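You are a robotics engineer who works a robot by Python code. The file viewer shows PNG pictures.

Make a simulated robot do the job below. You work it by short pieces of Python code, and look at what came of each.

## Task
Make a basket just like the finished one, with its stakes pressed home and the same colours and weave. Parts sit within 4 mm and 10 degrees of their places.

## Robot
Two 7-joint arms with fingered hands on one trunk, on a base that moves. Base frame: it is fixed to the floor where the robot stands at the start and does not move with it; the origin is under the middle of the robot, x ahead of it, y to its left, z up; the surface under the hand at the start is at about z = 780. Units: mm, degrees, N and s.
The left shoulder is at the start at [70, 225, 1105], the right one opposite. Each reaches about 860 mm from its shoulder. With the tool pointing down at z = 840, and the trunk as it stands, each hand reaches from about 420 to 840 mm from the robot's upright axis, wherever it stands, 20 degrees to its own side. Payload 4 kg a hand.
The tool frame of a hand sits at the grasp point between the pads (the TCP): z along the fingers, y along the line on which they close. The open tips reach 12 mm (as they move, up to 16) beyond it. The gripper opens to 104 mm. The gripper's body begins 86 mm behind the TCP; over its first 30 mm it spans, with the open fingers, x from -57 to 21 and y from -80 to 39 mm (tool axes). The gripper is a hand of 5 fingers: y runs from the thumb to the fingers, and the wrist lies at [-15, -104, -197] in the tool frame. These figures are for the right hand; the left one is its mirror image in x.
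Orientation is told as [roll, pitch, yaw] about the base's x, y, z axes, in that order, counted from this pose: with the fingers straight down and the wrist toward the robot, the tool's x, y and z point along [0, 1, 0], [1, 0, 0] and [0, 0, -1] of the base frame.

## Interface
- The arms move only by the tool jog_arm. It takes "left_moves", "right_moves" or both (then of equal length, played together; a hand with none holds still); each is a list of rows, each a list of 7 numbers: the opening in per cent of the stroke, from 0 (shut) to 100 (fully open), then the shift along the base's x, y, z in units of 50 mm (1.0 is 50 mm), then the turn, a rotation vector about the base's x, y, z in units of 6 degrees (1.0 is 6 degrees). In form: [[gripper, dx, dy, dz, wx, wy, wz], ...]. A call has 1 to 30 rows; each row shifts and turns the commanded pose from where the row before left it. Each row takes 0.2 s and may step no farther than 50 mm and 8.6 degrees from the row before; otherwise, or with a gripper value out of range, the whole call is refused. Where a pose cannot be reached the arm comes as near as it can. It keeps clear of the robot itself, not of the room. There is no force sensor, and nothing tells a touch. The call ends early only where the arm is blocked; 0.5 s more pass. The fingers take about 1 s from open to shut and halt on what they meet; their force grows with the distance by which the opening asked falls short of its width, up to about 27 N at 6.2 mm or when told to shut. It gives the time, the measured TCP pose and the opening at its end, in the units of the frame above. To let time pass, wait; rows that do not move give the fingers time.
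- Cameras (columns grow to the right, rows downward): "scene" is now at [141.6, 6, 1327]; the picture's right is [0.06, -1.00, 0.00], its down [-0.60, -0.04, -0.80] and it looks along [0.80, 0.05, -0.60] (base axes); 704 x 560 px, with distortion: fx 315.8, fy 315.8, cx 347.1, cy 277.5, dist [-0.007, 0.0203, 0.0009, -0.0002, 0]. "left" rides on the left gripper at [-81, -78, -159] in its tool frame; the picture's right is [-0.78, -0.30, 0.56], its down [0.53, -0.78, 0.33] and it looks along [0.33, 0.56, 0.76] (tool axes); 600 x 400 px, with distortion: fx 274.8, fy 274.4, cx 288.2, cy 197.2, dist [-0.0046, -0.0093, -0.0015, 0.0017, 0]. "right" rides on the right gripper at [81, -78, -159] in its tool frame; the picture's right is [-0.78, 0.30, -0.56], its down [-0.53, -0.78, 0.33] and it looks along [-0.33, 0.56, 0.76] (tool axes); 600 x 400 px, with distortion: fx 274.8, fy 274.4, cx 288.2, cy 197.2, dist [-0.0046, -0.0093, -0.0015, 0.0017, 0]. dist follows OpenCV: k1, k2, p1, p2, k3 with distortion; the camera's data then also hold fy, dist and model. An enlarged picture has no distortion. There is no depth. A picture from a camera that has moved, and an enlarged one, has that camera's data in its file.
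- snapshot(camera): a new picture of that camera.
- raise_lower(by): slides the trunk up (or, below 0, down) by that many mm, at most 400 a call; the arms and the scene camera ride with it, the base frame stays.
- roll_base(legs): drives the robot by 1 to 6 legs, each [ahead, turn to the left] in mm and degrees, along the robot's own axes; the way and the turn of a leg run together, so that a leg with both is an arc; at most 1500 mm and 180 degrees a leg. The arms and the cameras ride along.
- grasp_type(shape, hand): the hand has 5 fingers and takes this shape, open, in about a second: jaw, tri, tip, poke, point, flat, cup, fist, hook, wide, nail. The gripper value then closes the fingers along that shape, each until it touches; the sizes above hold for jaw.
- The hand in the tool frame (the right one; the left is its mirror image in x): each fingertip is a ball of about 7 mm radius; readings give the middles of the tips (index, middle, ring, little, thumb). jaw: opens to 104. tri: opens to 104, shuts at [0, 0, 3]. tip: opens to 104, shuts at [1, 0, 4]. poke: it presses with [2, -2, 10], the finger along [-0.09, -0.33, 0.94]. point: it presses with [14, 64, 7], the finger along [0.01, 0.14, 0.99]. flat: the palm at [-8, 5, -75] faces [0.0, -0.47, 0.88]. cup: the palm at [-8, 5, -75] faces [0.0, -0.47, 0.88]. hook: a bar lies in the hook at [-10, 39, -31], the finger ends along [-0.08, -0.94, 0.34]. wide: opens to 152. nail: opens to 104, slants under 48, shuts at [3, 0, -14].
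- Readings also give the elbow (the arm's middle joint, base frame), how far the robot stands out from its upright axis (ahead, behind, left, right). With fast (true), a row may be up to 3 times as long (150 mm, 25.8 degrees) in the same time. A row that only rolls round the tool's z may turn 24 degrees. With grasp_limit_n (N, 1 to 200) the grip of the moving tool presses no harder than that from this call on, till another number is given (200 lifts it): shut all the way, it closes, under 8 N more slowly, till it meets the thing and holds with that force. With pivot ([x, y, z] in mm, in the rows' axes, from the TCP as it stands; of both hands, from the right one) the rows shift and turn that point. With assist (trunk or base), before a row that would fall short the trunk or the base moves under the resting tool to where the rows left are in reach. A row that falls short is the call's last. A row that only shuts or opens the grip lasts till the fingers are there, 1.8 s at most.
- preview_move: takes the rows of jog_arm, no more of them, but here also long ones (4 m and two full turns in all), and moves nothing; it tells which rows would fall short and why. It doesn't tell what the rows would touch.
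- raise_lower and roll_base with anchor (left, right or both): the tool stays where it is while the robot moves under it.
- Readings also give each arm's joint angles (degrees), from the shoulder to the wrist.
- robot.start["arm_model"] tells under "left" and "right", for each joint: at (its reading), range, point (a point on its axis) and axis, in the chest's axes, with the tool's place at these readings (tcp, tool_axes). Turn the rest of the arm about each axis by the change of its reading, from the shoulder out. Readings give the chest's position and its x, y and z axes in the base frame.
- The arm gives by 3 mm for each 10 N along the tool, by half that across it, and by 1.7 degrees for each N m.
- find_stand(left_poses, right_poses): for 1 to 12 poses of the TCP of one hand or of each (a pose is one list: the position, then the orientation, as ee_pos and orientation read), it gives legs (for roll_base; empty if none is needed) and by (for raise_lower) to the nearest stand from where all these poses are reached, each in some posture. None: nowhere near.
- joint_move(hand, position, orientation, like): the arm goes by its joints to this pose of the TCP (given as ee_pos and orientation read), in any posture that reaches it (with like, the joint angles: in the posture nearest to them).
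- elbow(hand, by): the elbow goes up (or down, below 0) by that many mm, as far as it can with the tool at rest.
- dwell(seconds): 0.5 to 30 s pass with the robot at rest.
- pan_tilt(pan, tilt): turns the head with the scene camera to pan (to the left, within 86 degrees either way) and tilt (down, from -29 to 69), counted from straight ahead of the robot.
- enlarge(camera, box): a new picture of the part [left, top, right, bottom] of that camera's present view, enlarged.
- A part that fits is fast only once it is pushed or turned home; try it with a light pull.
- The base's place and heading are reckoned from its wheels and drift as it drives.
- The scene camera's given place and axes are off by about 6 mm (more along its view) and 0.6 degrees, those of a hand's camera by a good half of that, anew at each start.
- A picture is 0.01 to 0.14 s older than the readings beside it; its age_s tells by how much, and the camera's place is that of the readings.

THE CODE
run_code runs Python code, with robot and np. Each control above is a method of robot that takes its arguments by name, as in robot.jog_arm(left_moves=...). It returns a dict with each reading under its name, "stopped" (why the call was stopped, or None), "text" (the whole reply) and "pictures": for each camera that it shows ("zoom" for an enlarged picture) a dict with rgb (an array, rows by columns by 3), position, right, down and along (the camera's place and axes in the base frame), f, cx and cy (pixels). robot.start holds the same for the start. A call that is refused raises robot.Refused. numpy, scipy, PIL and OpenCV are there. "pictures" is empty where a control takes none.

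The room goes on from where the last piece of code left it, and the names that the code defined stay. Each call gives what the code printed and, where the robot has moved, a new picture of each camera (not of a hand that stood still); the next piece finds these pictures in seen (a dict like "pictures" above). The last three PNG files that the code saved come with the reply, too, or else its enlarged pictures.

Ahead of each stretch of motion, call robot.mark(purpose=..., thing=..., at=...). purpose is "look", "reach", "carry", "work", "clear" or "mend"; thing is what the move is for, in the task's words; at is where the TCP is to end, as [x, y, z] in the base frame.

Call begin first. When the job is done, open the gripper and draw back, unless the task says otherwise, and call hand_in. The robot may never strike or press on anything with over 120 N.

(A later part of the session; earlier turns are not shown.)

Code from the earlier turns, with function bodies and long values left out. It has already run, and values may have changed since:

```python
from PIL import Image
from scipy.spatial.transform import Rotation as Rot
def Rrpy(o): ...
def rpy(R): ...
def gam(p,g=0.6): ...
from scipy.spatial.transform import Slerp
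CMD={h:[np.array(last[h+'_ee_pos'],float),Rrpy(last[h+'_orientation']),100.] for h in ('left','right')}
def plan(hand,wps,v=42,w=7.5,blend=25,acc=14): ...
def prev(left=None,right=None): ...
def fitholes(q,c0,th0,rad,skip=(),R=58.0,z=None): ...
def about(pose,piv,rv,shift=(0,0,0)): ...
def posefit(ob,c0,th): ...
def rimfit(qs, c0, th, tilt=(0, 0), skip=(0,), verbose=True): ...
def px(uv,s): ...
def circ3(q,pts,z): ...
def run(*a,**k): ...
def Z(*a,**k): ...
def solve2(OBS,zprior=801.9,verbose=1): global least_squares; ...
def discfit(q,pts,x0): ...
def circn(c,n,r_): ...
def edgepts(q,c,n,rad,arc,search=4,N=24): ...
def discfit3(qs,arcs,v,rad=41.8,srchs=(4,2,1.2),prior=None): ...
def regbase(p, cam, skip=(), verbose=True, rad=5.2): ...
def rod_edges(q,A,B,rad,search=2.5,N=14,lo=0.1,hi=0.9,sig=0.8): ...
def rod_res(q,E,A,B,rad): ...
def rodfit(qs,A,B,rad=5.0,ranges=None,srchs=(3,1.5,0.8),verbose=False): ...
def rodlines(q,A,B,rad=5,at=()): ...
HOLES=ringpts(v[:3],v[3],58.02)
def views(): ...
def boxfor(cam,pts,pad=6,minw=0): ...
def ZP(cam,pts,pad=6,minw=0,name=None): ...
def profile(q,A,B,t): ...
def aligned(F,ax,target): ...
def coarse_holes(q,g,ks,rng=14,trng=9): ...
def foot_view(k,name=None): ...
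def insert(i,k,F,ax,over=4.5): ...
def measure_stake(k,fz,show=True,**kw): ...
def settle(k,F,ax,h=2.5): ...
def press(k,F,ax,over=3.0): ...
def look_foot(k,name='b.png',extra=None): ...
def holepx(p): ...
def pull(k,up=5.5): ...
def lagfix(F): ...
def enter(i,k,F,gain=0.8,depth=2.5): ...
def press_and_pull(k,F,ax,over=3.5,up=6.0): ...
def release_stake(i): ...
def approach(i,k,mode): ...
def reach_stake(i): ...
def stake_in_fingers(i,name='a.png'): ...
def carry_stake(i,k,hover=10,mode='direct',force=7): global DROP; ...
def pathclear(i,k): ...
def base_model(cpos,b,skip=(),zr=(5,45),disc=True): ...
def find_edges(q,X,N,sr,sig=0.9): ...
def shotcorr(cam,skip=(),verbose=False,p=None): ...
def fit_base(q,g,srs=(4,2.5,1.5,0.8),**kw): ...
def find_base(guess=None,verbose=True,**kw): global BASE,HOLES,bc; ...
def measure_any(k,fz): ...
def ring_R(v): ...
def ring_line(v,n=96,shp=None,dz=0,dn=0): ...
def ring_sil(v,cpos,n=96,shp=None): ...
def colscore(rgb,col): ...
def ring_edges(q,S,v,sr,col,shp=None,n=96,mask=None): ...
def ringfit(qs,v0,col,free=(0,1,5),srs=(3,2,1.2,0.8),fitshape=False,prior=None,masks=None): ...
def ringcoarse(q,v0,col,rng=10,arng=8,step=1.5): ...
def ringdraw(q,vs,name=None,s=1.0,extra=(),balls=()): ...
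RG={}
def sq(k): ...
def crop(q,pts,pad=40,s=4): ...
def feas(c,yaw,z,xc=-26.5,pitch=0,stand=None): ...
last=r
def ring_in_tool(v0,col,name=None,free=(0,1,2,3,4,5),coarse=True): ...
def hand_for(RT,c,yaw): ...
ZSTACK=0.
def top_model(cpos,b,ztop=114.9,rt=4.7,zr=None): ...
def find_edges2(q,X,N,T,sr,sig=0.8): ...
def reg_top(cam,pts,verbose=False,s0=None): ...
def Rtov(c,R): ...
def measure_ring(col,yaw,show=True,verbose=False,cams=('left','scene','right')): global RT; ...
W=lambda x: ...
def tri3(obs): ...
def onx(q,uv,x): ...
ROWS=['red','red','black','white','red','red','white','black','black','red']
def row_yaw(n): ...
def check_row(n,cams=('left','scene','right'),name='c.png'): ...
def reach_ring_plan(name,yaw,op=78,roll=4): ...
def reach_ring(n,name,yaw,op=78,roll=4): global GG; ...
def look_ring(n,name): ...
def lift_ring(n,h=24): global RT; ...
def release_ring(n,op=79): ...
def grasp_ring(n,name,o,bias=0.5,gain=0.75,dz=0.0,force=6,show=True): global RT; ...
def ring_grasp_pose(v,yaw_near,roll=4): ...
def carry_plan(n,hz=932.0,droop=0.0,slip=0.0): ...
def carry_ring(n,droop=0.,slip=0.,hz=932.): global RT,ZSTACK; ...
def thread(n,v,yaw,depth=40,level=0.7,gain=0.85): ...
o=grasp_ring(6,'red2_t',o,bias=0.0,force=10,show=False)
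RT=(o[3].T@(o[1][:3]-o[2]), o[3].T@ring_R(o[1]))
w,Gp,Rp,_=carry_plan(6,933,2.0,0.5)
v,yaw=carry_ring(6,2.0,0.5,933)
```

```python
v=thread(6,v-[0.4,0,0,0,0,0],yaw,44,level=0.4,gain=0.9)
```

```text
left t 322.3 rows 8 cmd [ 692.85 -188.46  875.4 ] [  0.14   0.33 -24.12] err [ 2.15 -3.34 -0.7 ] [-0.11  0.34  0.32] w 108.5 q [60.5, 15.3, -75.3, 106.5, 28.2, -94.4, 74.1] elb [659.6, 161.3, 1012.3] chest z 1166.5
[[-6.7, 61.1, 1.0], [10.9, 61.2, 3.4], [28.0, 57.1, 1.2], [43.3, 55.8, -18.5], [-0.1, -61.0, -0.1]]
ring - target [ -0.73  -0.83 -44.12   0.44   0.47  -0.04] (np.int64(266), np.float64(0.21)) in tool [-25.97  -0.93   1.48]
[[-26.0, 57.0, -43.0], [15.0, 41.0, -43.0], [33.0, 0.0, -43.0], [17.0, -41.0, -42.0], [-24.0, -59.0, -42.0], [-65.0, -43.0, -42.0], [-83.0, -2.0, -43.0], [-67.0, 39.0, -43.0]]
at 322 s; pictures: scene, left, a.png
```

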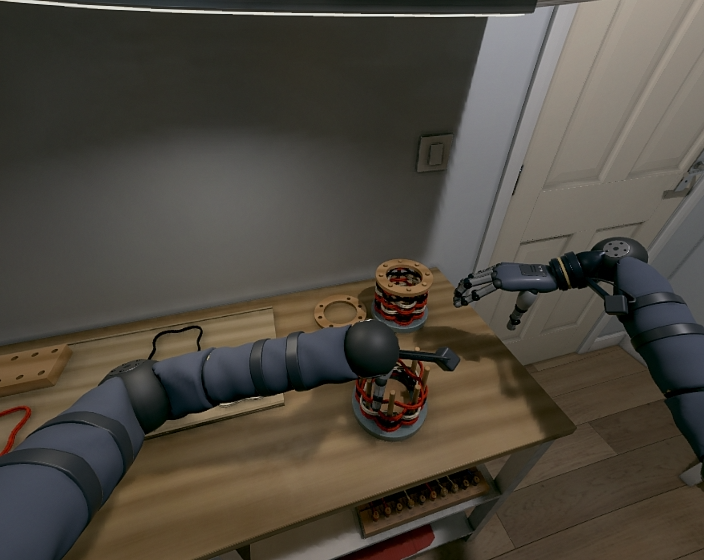

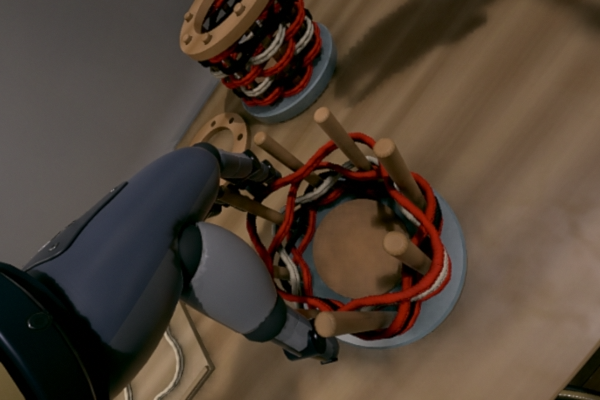

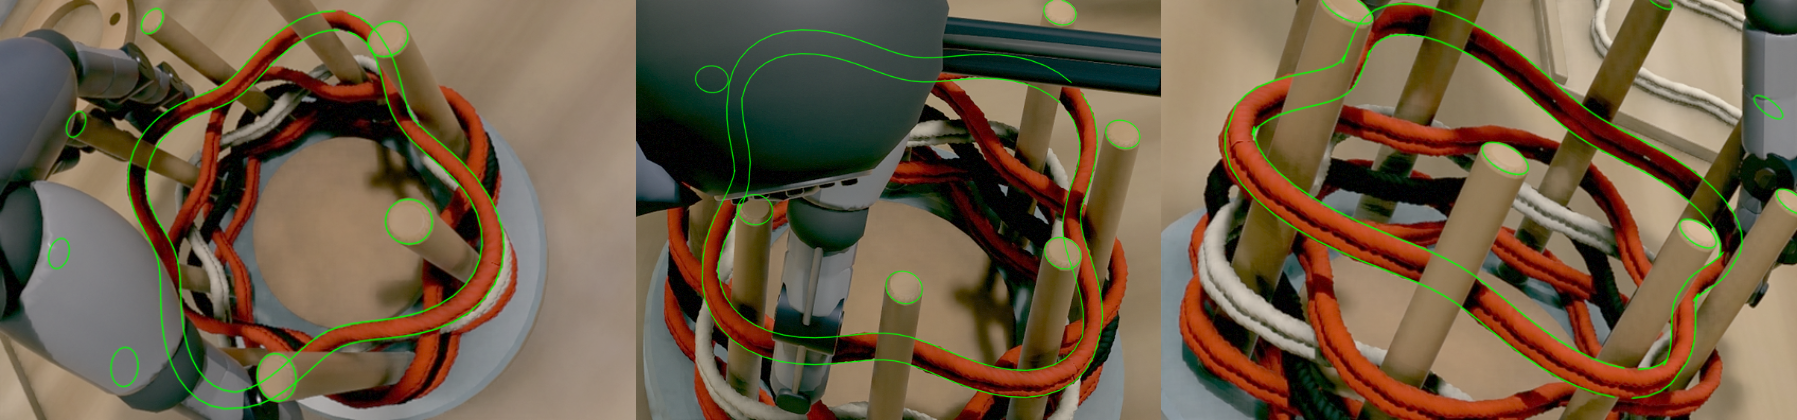

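```python
v=release_ring(6)
XC=-27.0
G,R,w=reach_ring_plan('white_b',-90,78,7); prev(w+[(G,R,78)])
```

```text
left t 323.3 rows 1 cmd [ 692.85 -188.46  875.4 ] [  0.14   0.33 -24.12] err [ 0.05 -2.64 -0.5 ] [-0.11  0.34  0.32] w 120.5 q [60.4, 15.3, -75.3, 106.5, 28.2, -94.4, 74.1] elb [659.6, 161.3, 1012.3] chest z 1166.5
row 6 off [ 0.83  0.37 -0.65 -0.29  0.45 -2.11] (np.int64(254), np.float64(0.22))
22 rows; every row is in reach
left fingertips at the last pose, as now bent (base frame): [[841.0, 7.0, 796.0], [858.0, 6.0, 797.0], [873.0, 6.0, 802.0], [886.0, 15.0, 820.0], [846.0, 141.0, 799.0]]
at 323 s; pictures: scene, left, c.png
```

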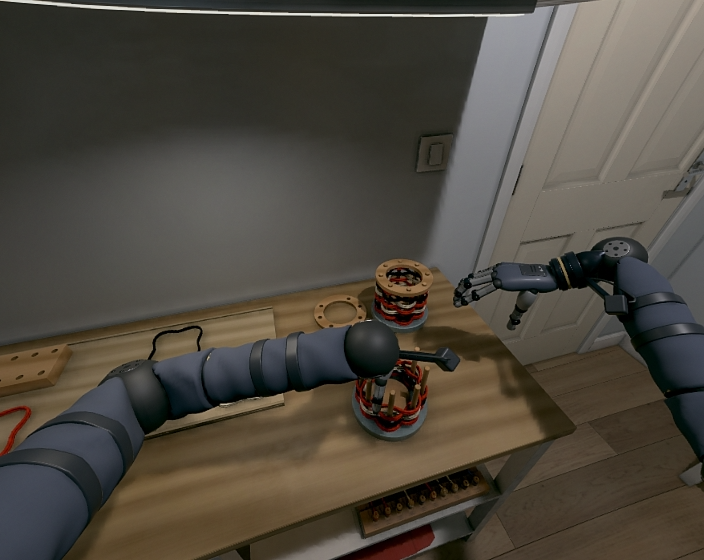

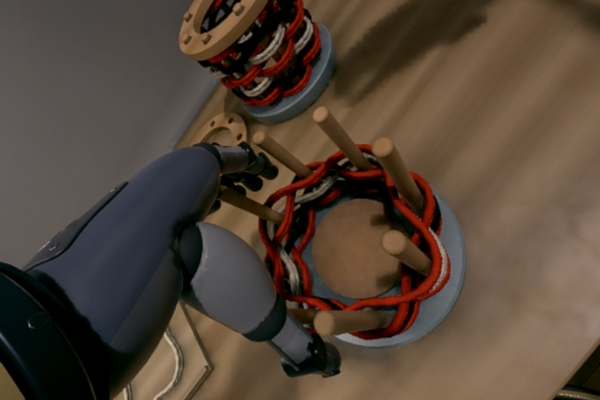

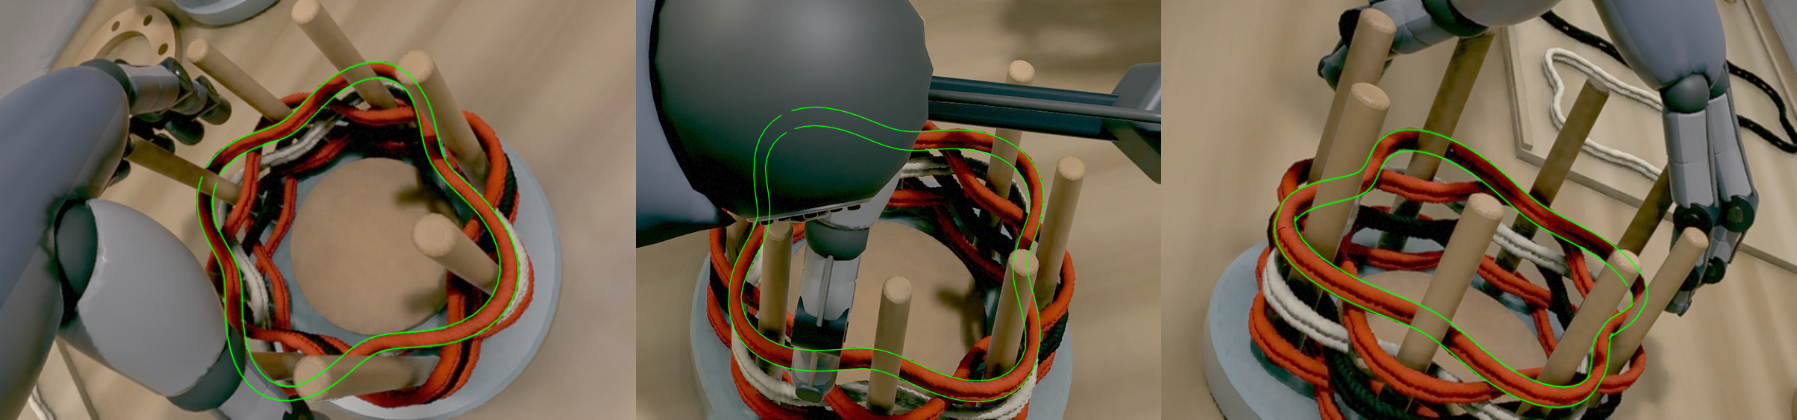

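```python
p=CMD['left'][0]
def reach_ring_plan(name,yaw,op=78,roll=4):
    G,R=ring_grasp_pose(RG[name],yaw,roll); p=CMD['left'][0]; d=G-p; d[2]=0; L=np.linalg.norm(d); d/=L; sl=Slerp([0,1],Rot.from_matrix([CMD['left'][1],R]))
    f1,f2=(0.2,0.8) if L<420 else (0.1,0.9)
    return G,R,plan('left',[(np.r_[p[:2],max(p[2]+8,940)],None,None,26),(np.r_[p[:2],954]+d*70,sl(f1).as_matrix(),None,48),(G-d*min(90,L*0.3)+[0,0,85],sl(f2).as_matrix(),op,48),(G+[0,0,42],R,None,26),(G+[0,0,19],None,None,14)],blend=16)
G,R,w=reach_ring_plan('white_b',-90,78,7); print(len(w))
o=reach_ring(7,'white_b',-90,78,7)
```

```text
18
left t 327.4 rows 18 cmd [845.14  75.03 815.5 ] [  7.     0.   -90.19] err [-0.04 -2.53 -1.8 ] [0.3  0.4  0.49] w 117.0 q [52.1, 55.4, -62.5, 87.0, 94.5, -54.7, -54.3] elb [612.5, 383.9, 1050.9] chest z 1166.7
[[-6.2, 65.9, -0.8], [11.2, 65.4, 0.7], [27.5, 67.3, -4.0], [42.8, 61.4, -23.0], [0.1, -67.1, -1.7]]
base [ 684.34 -214.38  -24.89] inliers (np.int64(57), 96, np.float64(0.094)) moved [  3.64 -21.88 -11.74]
world [818.89  74.05 793.     0.     0.    45.03] (np.int64(69), np.float64(0.21)) tool [-28.47  -1.97  17.59]
world [819.11  73.81 792.17  -0.86  -0.14  44.84] (np.int64(70), np.float64(0.15)) tool [-28.34  -1.73  18.43]
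tcp [845.21  72.11 813.66] [  6.47   0.42 -89.58]
TCP z by camera 813.7 by ring 814.5 reading 813.7
at 327 s; pictures: scene, left, b.png
```

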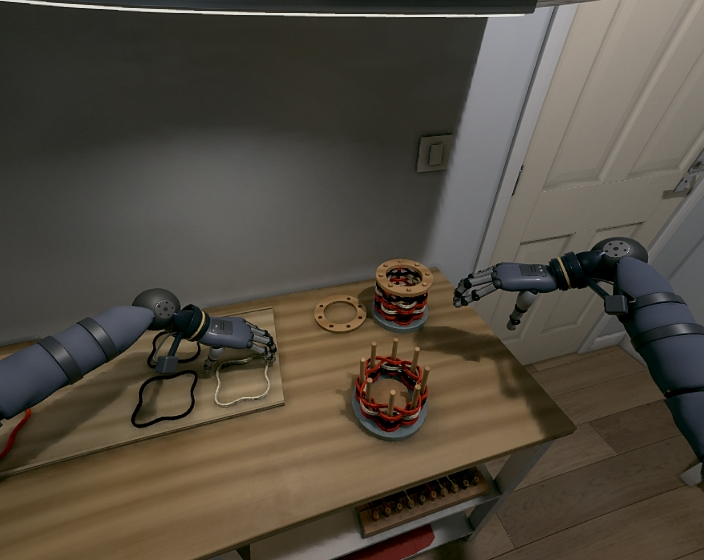

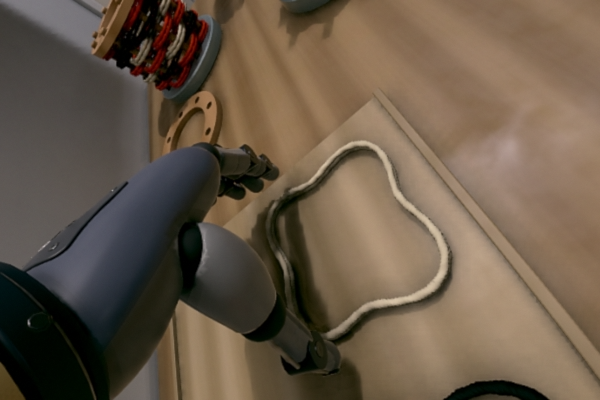

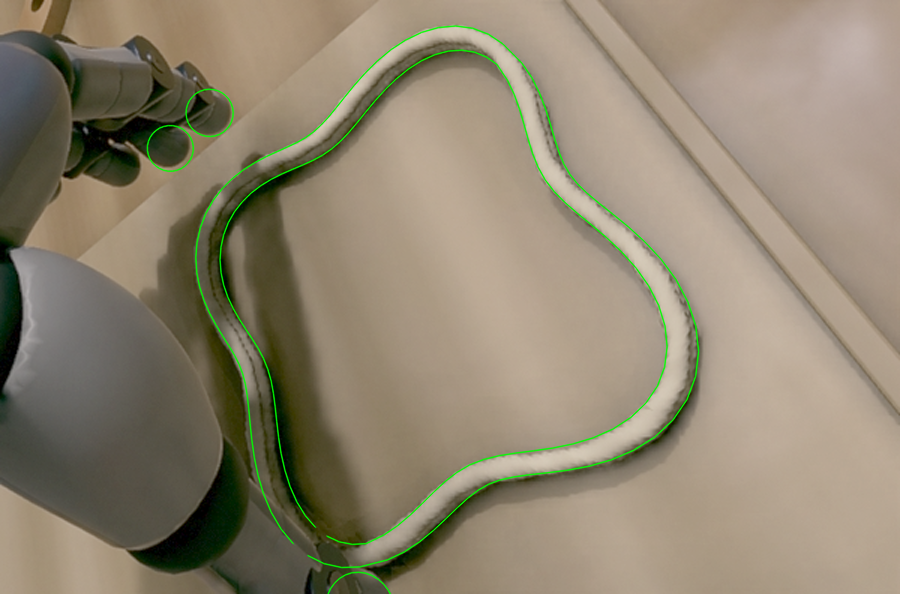

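```python
GG[2]=796.6
o=grasp_ring(7,'white_b',o,bias=0.3,force=7,dz=-1.0)
```

```text
shift [0.59 1.52]
left t 328.4 rows 4 cmd [845.74  76.55 797.6 ] [  7.     0.   -90.19] err [ 2.66 -2.45  0.1 ] [0.3  0.4  0.49] w 117.0 q [50.7, 54.5, -62.4, 84.7, 94.8, -53.6, -56.7] elb [608.5, 379.0, 1044.5] chest z 1166.7
[[-6.2, 65.9, -0.8], [11.2, 65.4, 0.7], [27.5, 67.3, -4.0], [42.8, 61.4, -23.0], [0.1, -67.1, -1.7]]
left t 329.1 rows 1 cmd [845.74  76.55 796.6 ] [  7.     0.   -90.19] err [ 2.76 -2.55  1.1 ] [0.3  0.4  0.49] w 112.5 q [50.7, 54.4, -62.4, 84.7, 94.8, -53.6, -56.7] elb [608.5, 379.0, 1044.5] chest z 1166.7
[[-5.7, 63.5, -0.1], [11.1, 63.6, 0.9], [27.0, 62.3, -0.3], [42.9, 57.4, -20.5], [-0.3, -63.1, -0.2]]
[796.81 797.75 800.78 822.69 798.19]
world [819.87  76.6  793.     0.     0.    44.89] (np.int64(65), np.float64(0.16)) tool [-29.55   0.06   0.05]
world [820.22  75.49 790.18  -1.94   0.05  44.75] (np.int64(70), np.float64(0.15)) tool [-29.53   1.19   2.89]
tcp [849.21  76.89 796.44] [  6.58   0.36 -89.5 ]
at 329 s; pictures: scene, left, b.png, c.png
```

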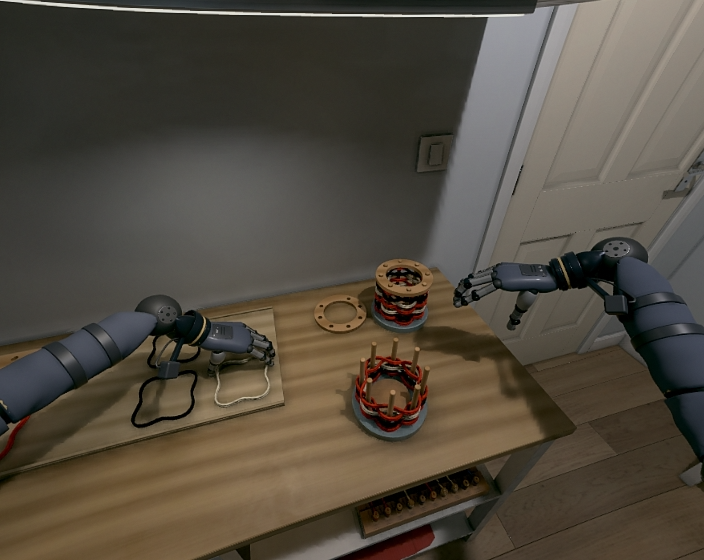

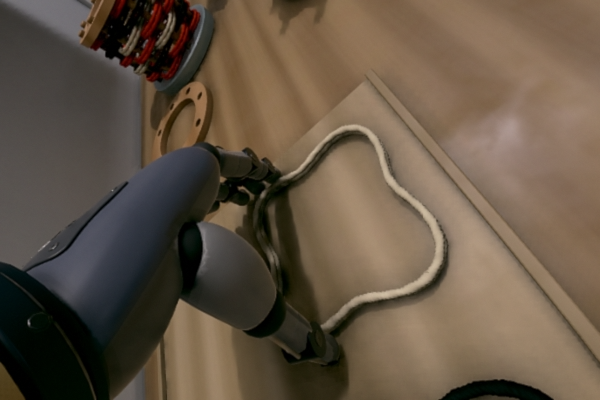

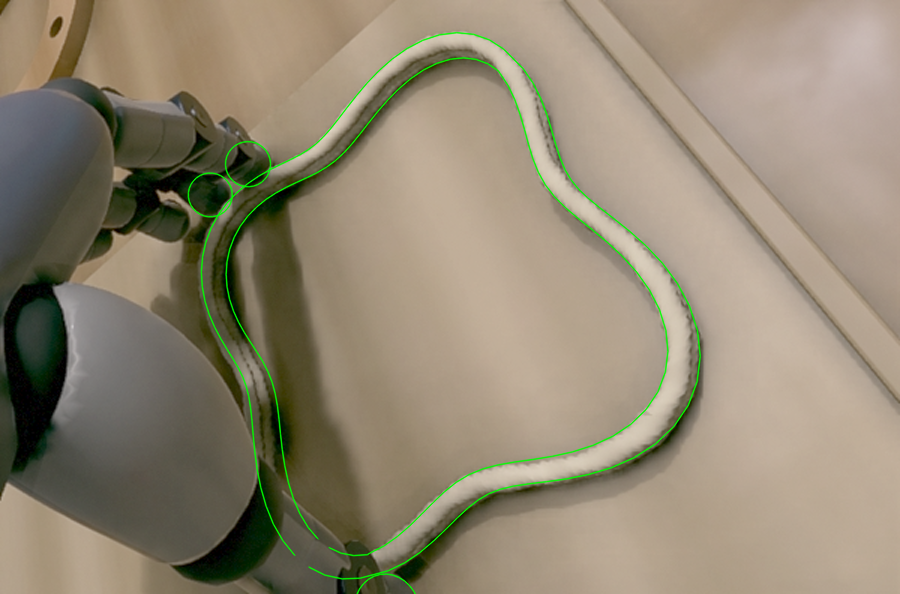

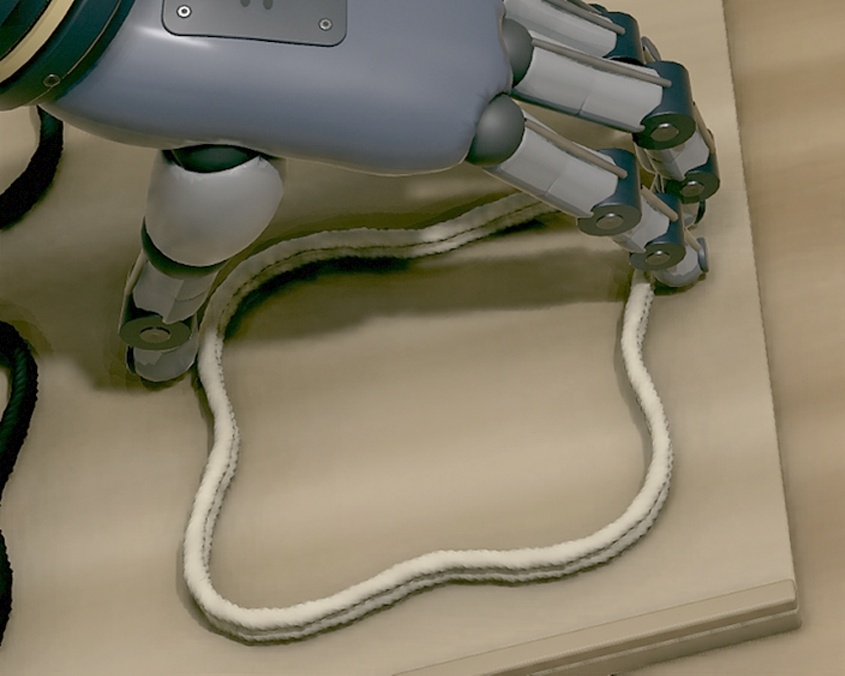

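```python
def carry_ring(n,droop=0.,slip=0.,hz=932.,wait=0):
    global ZSTACK,RT
    ZSTACK=10*(n-1); w,Gp,Rp,RT=carry_plan(n,hz,droop,slip)
    robot.mark(purpose='carry',thing='%s ring, row %d'%(ROWS[n-1],n),at=np.r_[Gp[:2],max(878,803+10*n-5)].tolist())
    r=run([tuple(CMD['left'])]*wait+w); print(r['left_fingertips'])
    v=Rtov(np.zeros(3),Rp@RT[1]); yaw=row_yaw(n)+90*round((v[5]-row_yaw(n))/90)
    return measure_ring(ROWS[n-1],yaw,cams=('left','scene'),verbose=True),yaw
RT=(o[3].T@(o[0][:3]-o[2])+[0.5,1.8,1.2], o[3].T@ring_R(o[0]))
v,yaw=carry_ring(7,4.0,0.5,933,wait=2)
```

```text
left t 332.9 rows 17 cmd [ 708.93 -201.02  939.09] [  2.58   0.36 -69.29] err [ 0.67 -1.28 -0.29] [0.2  0.16 0.39] w 111.5 q [70.9, 22.4, -72.2, 103.0, 56.7, -71.6, 26.3] elb [686.0, 195.3, 1071.5] chest z 1166.8
[[-5.9, 62.5, 0.8], [11.1, 63.1, 1.3], [27.3, 57.8, -0.1], [43.2, 56.9, -19.1], [0.1, -60.1, 0.9]]
left corr [-0.19 -0.22 -1.6   0.01 -0.22  0.05] inl 78 of 136 0.2
scene corr [-0.27  0.3  -0.02 -0.01 -0.03 -0.03] inl 99 of 136 0.12
[-1.26 -1.17 17.11 -0.94  1.43  0.44] (np.int64(94), np.float64(0.17))
[-1.09 -1.17 17.24 -0.5   1.63  0.4 ] (np.int64(69), np.float64(0.14))
ring - target [-1.37 -1.05 17.58 -0.58  1.77  0.38] (np.int64(152), np.float64(0.18)) in tool [-29.71   2.7    2.5 ]
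at 333 s; pictures: scene, left, a.png
```

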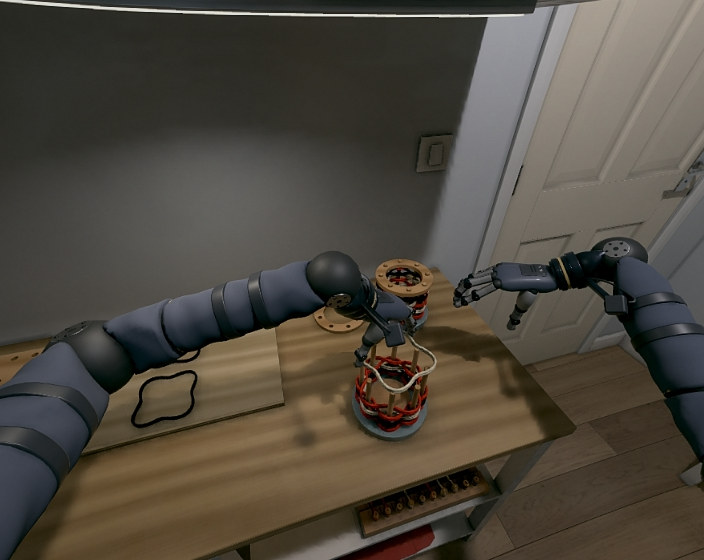

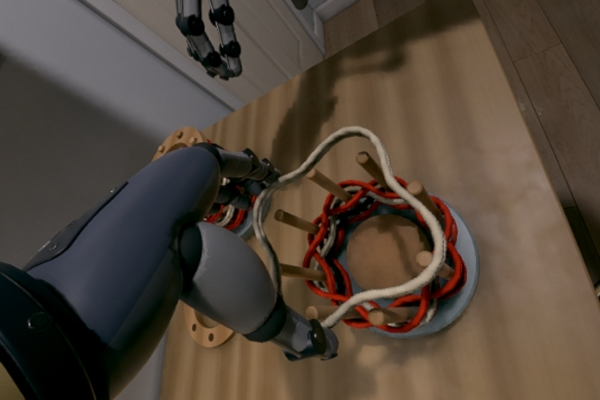

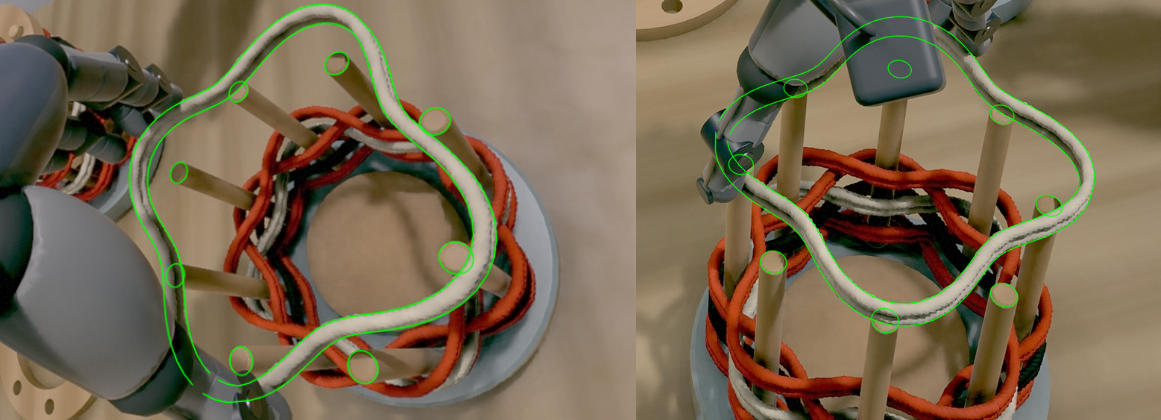

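```python
v=thread(7,v,yaw,44,level=0.4,gain=0.9)
```

```text
left t 334.8 rows 8 cmd [ 710.02 -200.2   877.89] [  3.33   0.33 -69.67] err [ 0.68 -3.3   5.51] [-0.35  0.    0.37] w 110.7 q [65.3, 22.8, -75.0, 101.1, 50.7, -65.9, 24.7] elb [676.4, 202.8, 1040.5] chest z 1167.9
[[-5.9, 62.5, 0.8], [10.9, 62.3, 1.9], [27.3, 57.8, -0.1], [43.2, 56.9, -19.1], [0.2, -60.9, -0.1]]
ring - target [ -0.14   0.15 -28.91  -4.23  13.14  -0.2 ] (np.int64(158), np.float64(0.2)) in tool [-28.25   0.67  -6.67]
[[14.0, 42.0, -33.0], [31.0, 1.0, -32.0], [15.0, -40.0, -33.0], [-26.0, -57.0, -36.0], [-67.0, -41.0, -38.0], [-84.0, 0.0, -39.0], [-68.0, 41.0, -38.0], [-27.0, 59.0, -36.0]]
at 335 s; pictures: scene, left, a.png
```

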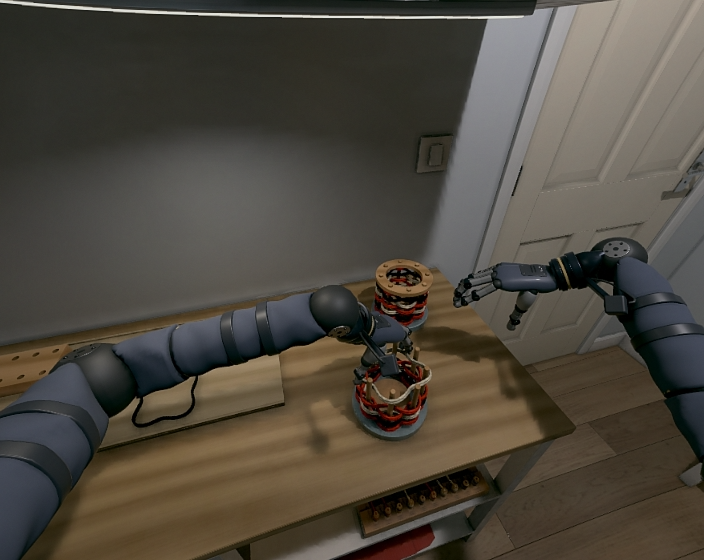

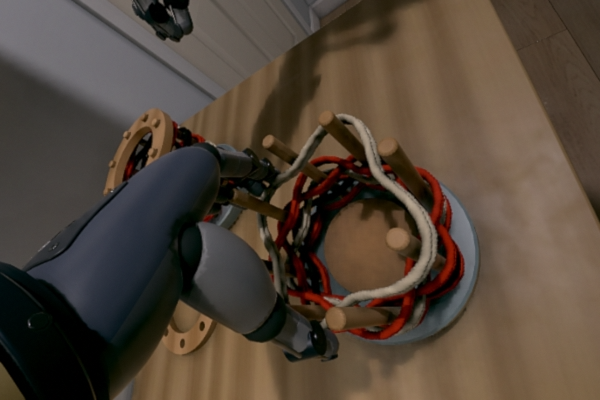

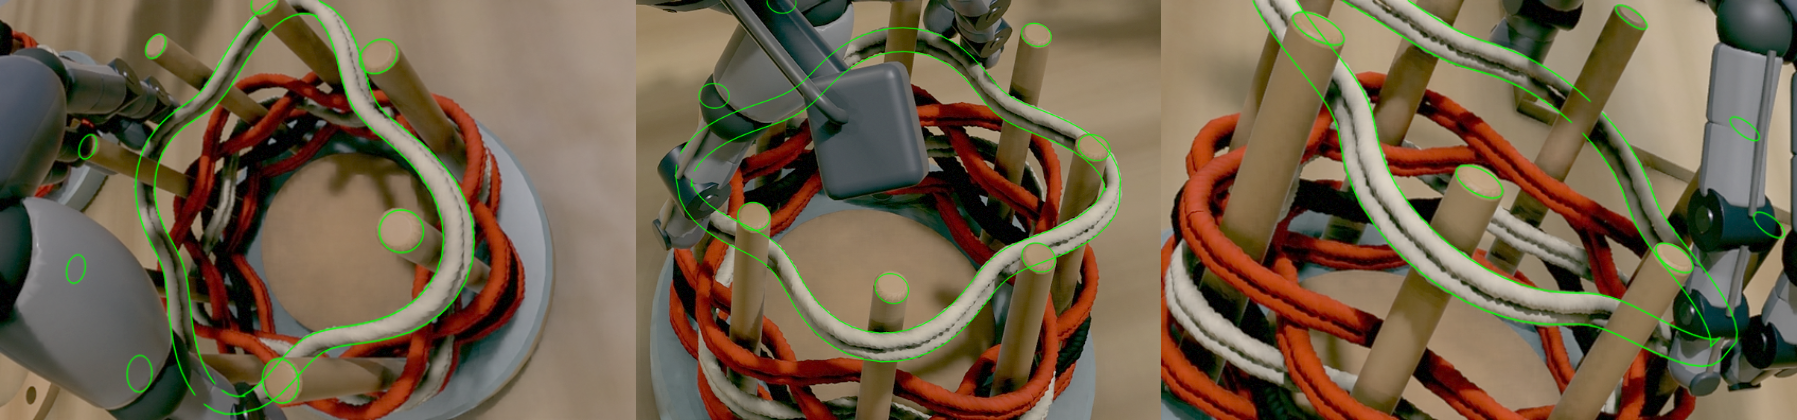

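```python
robot.mark(purpose='mend',thing='white ring, row 7',at=(CMD['left'][0]+[0,0,15]).tolist())
rows=[]
for t,u in ((0.25,0.6),(0.65,0.9),(1,1)):
    p,R=about([np.array(last['left_ee_pos']),CMD['left'][1]],v[:3],np.r_[-0.5*t*v[3:5],0],[0,0,0]); dp=p-np.array(last['left_ee_pos']); rows.append((CMD['left'][0]+dp+[0,0.3,12*u],R,70.5))
r=run(rows); print(r['left_fingertips'])
v=measure_ring('white',yaw,cams=('left','scene','right'))
```

```text
left t 335.8 rows 3 cmd [ 710.4  -199.78  893.35] [ 10.22   0.03 -69.64] err [ 0.7  -2.62 -0.95] [-0.27  0.35  0.74] w 111.5 q [66.9, 21.7, -76.9, 104.2, 44.5, -70.3, 27.8] elb [676.5, 196.2, 1048.7] chest z 1166.2
[[-6.9, 63.4, 1.1], [11.2, 62.4, 0.9], [27.3, 57.8, -0.1], [43.2, 56.9, -19.1], [0.3, -59.8, 0.6]]
ring - target [  0.19   0.36 -25.33  -2.64   8.76  -0.07] (np.int64(173), np.float64(0.19)) in tool [-28.61   1.28  -4.6 ]
at 336 s; pictures: scene, left, a.png
```

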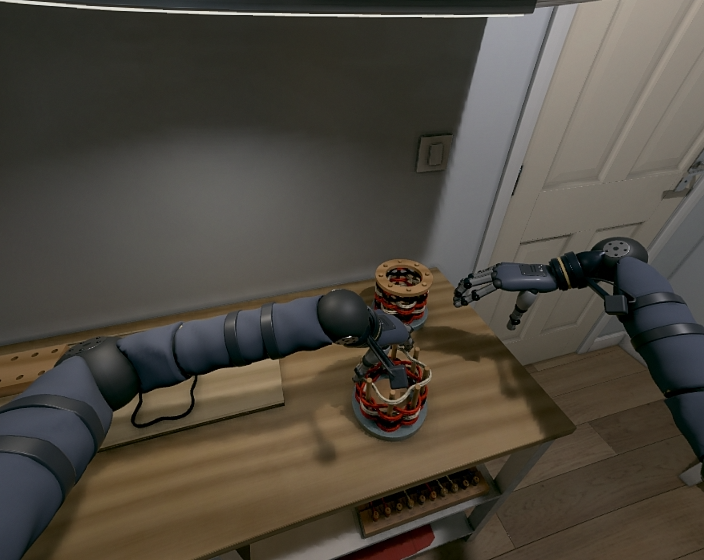

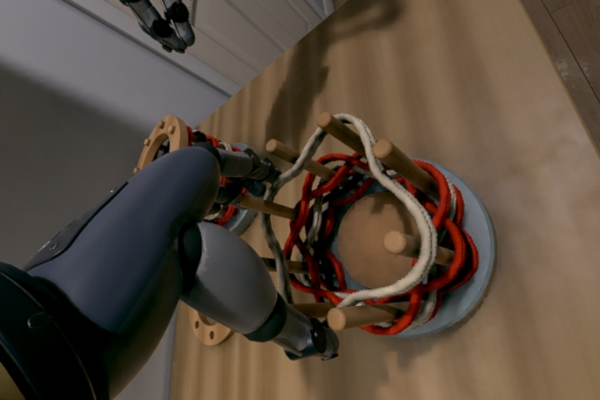

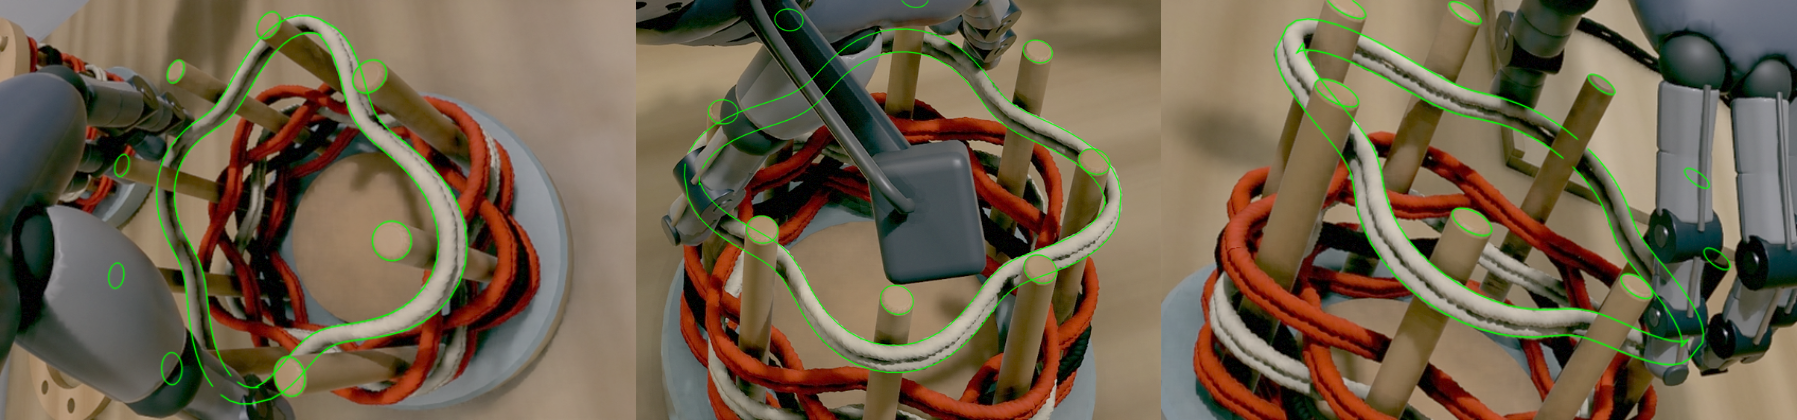

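```python
rows=[]
for t in (0.6,1):
    p,R=about(CMD['left'],v[:3],np.r_[-0.3*t*v[3:5],0],[-0.2*t,0,3.0*t]); rows.append((p,R,70.5))
r=run(rows); print(r['left_fingertips'])
v=measure_ring('white',yaw,cams=('left','scene','right'))
tp=np.array(last['left_ee_pos']); tR=Rrpy(last['left_orientation']); print(((np.array([h+[0,0,115.5] for h in HOLES])-tp)@tR).round(0).tolist())
```

```text
left t 336.6 rows 2 cmd [ 710.11 -199.81  897.73] [ 12.96  -0.15 -69.65] err [ 2.29 -1.09 -0.83] [0.05 0.29 0.35] w 111.7 q [67.7, 21.3, -77.8, 105.3, 42.3, -72.0, 28.2] elb [676.6, 195.5, 1051.8] chest z 1167.6
[[-7.6, 62.3, -0.3], [11.2, 62.4, 0.9], [27.3, 57.8, -0.1], [43.2, 56.9, -19.1], [-0.9, -60.2, 0.9]]
ring - target [  0.71   0.64 -23.2   -1.69   6.15   0.05] (np.int64(175), np.float64(0.18)) in tool [-29.98   2.34  -3.99]
[[14.0, 44.0, -18.0], [31.0, 3.0, -14.0], [15.0, -38.0, -18.0], [-25.0, -55.0, -27.0], [-65.0, -39.0, -36.0], [-82.0, 2.0, -40.0], [-66.0, 43.0, -36.0], [-26.0, 61.0, -27.0]]
at 337 s; pictures: scene, left, a.png
```

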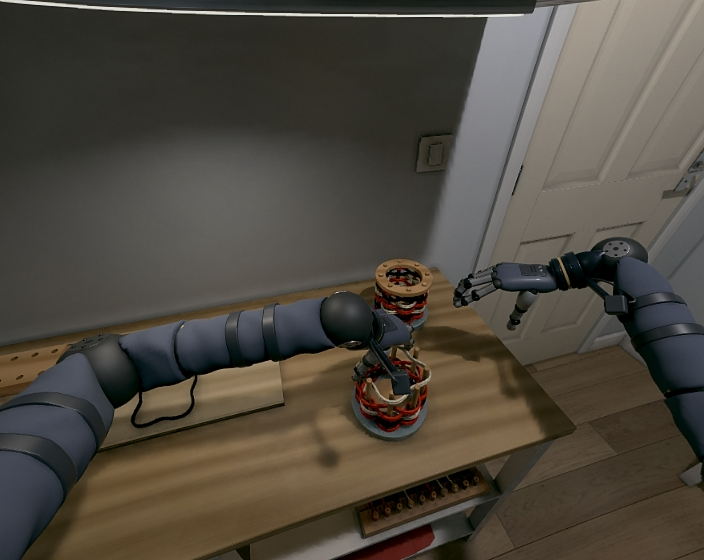

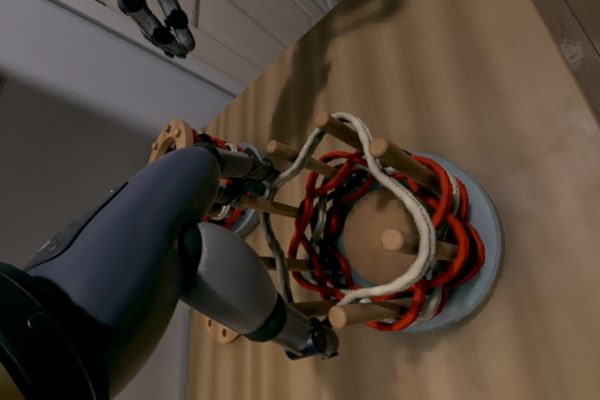

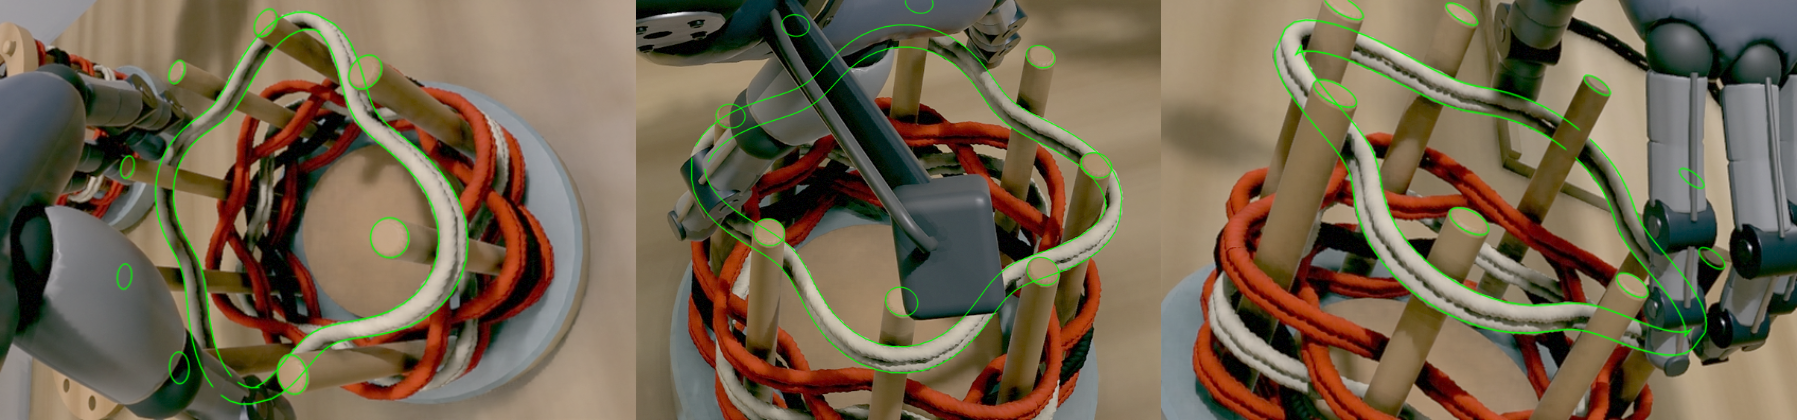

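```python
v=release_ring(7)
XC=-27.0
G,R,w=reach_ring_plan('black_s',0,78,7); prev(w+[(G,R,78)])
```

```text
left t 341.7 rows 1 cmd [ 710.11 -199.81  897.73] [ 12.96  -0.15 -69.65] err [ 1.89 -0.49 -2.43] [-0.05  0.26  0.25] w 115.2 q [67.7, 21.4, -77.8, 105.3, 42.4, -71.9, 28.0] elb [676.6, 195.5, 1051.8] chest z 1167.2
row 7 off [ 0.55 -0.81 -0.51 -0.06 -0.04  3.83] (np.int64(156), np.float64(0.17))
20 rows; every row is in reach
left fingertips at the last pose, as now bent (base frame): [[1024.0, 247.0, 794.0], [1027.0, 264.0, 797.0], [1027.0, 279.0, 803.0], [1025.0, 293.0, 826.0], [893.0, 252.0, 799.0]]
at 342 s; pictures: scene, left, c.png
```

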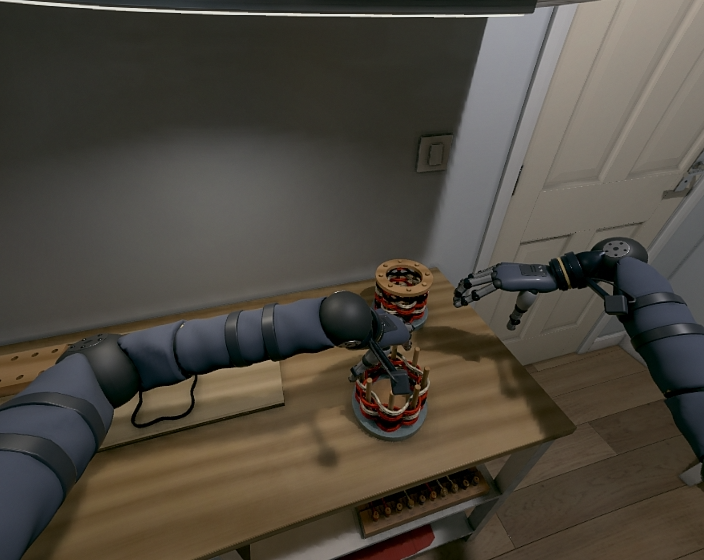

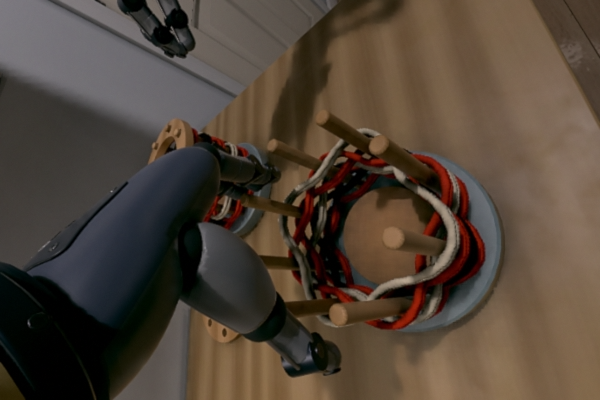

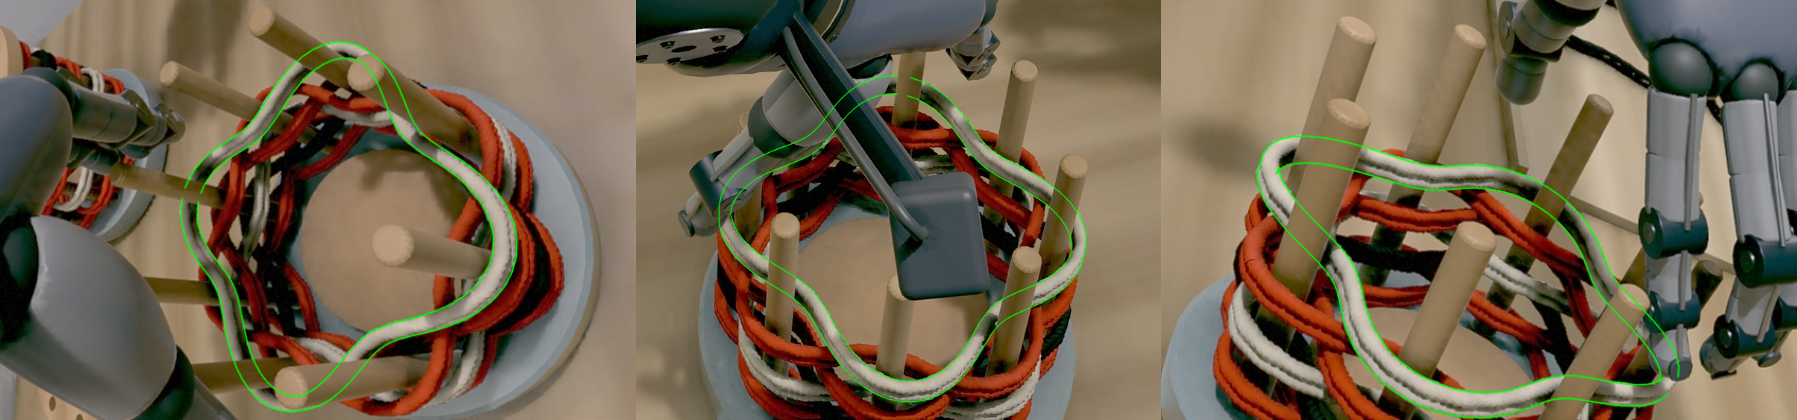

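```python
print(last['text'][:1500])
tp=np.array(last['left_ee_pos']); tR=Rrpy(last['left_orientation']); W=lambda x: tp+np.array(x,float)@tR.T
pl=ZP('left',W([[-35,75,8],[40,60,8],[-35,10,-75],[40,30,-60]]),6); pr=ZP('right',W([[-35,70,10],[50,70,10],[-35,10,-85],[50,30,-80]]),6); ps=ZP('scene',W([[-35,75,10],[50,75,10],[-25,10,-85],[50,30,-80]]),4)
Image.fromarray(np.hstack([gam(pl),gam(pr)])).save('a.png'); Image.fromarray(gam(ps)).save('b.png')
```

```text
time: 341.7
left_ee_pos: [712.0, -200.3, 895.3]
left_orientation: [12.7, -0.1, -69.4]
left_width: 115.2
left_shape: wide
left_fingertips: [[-5.4, 63.7, 1.3], [11.3, 66.6, 0.0], [27.3, 66.6, -3.9], [42.8, 65.1, -25.1], [0.3, -67.1, -3.3]]
left_joint angles: [67.7, 21.4, -77.8, 105.3, 42.4, -71.9, 28.0]
left_elbow: [676.6, 195.5, 1051.8]
right_ee_pos: [730.4, -423.0, 946.4]
right_orientation: [-0.1, -19.9, 60.0]
right_width: 103.8
right_shape: jaw
right_fingertips: [[6.3, 58.3, 2.8], [-11.5, 59.1, 4.2], [-28.7, 58.9, 0.4], [-42.8, 56.9, -18.8], [0.1, -59.2, 1.7]]
right_joint angles: [51.8, 36.2, -24.8, 66.1, 98.2, -87.7, -66.7]
right_elbow: [376.8, -486.7, 1014.3]
left joints allow a turn about the tool's z of: [180.0, -70.0]
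trunk travel left (down, up): [-662.0, 278.0]
robot x, y, heading: [228.2, -0.5, -18.6]
stands out: [671.0, 270.0, 391.0, 489.0]
chest position: [229.4, 2.2, 1167.2]
chest axes: [[0.9452, -0.3266, -0.0002], [0.3266, 0.9452, 0.0001], [0.0001, -0.0002, 1.0]]
head pan, tilt: [3.7, 37.1]
at 342 s; pictures: a.png, b.png
```

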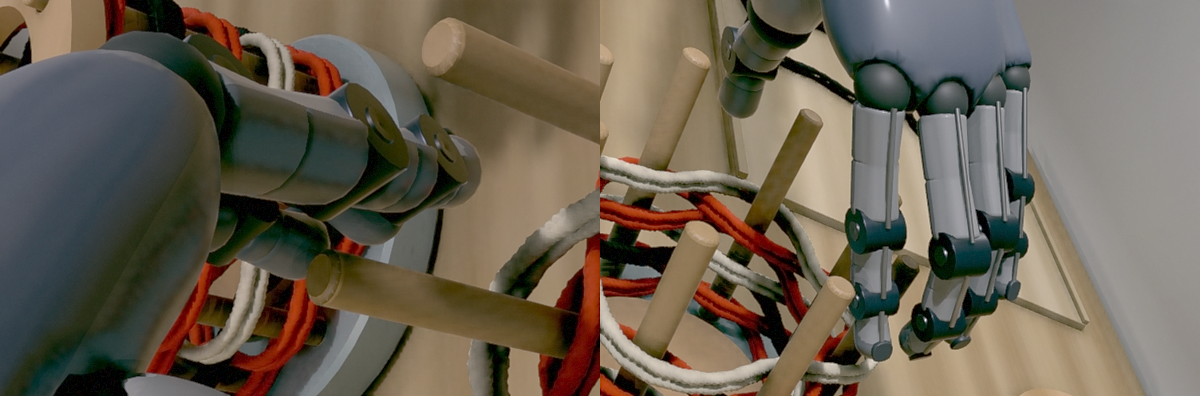

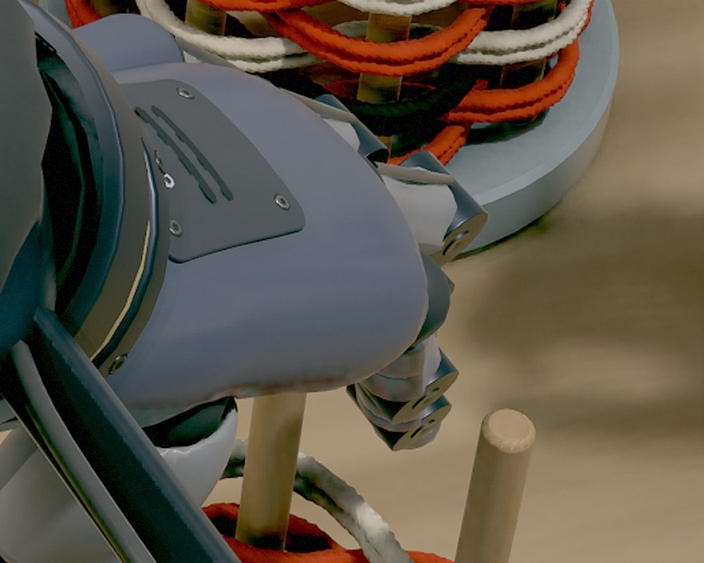

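```python
o=reach_ring(8,'black_s',0,78.5,7)
```

```text
left t 346.0 rows 19 cmd [958.99 254.61 815.5 ] [ 7.    0.   -0.12] err [ 1.81 -3.21 -1.7 ] [-0.1   0.3   0.22] w 115.2 q [54.9, 61.2, -66.5, 80.8, 43.5, -56.1, 46.9] elb [598.8, 407.2, 1074.9] chest z 1167.7
[[-6.1, 63.6, 1.5], [11.3, 66.6, 0.0], [27.8, 67.0, -5.0], [42.9, 63.5, -23.4], [0.3, -67.1, -3.3]]
base [ 684.45 -214.39  -24.89] inliers (np.int64(52), 96, np.float64(0.104)) moved [  3.75 -21.89 -11.74]
world [959.14 227.28 793.     0.     0.    44.95] (np.int64(128), np.float64(0.29)) tool [-26.57  -1.48  18.39]
world [959.48 227.58 791.48   1.21  -0.62  44.88] (np.int64(126), np.float64(0.24)) tool [-26.45  -1.13  19.93]
tcp [960.64 251.51 814.37] [6.73 0.3  0.21]
TCP z by camera 814.4 by ring 815.9 reading 813.8
at 346 s; pictures: scene, left, b.png
```

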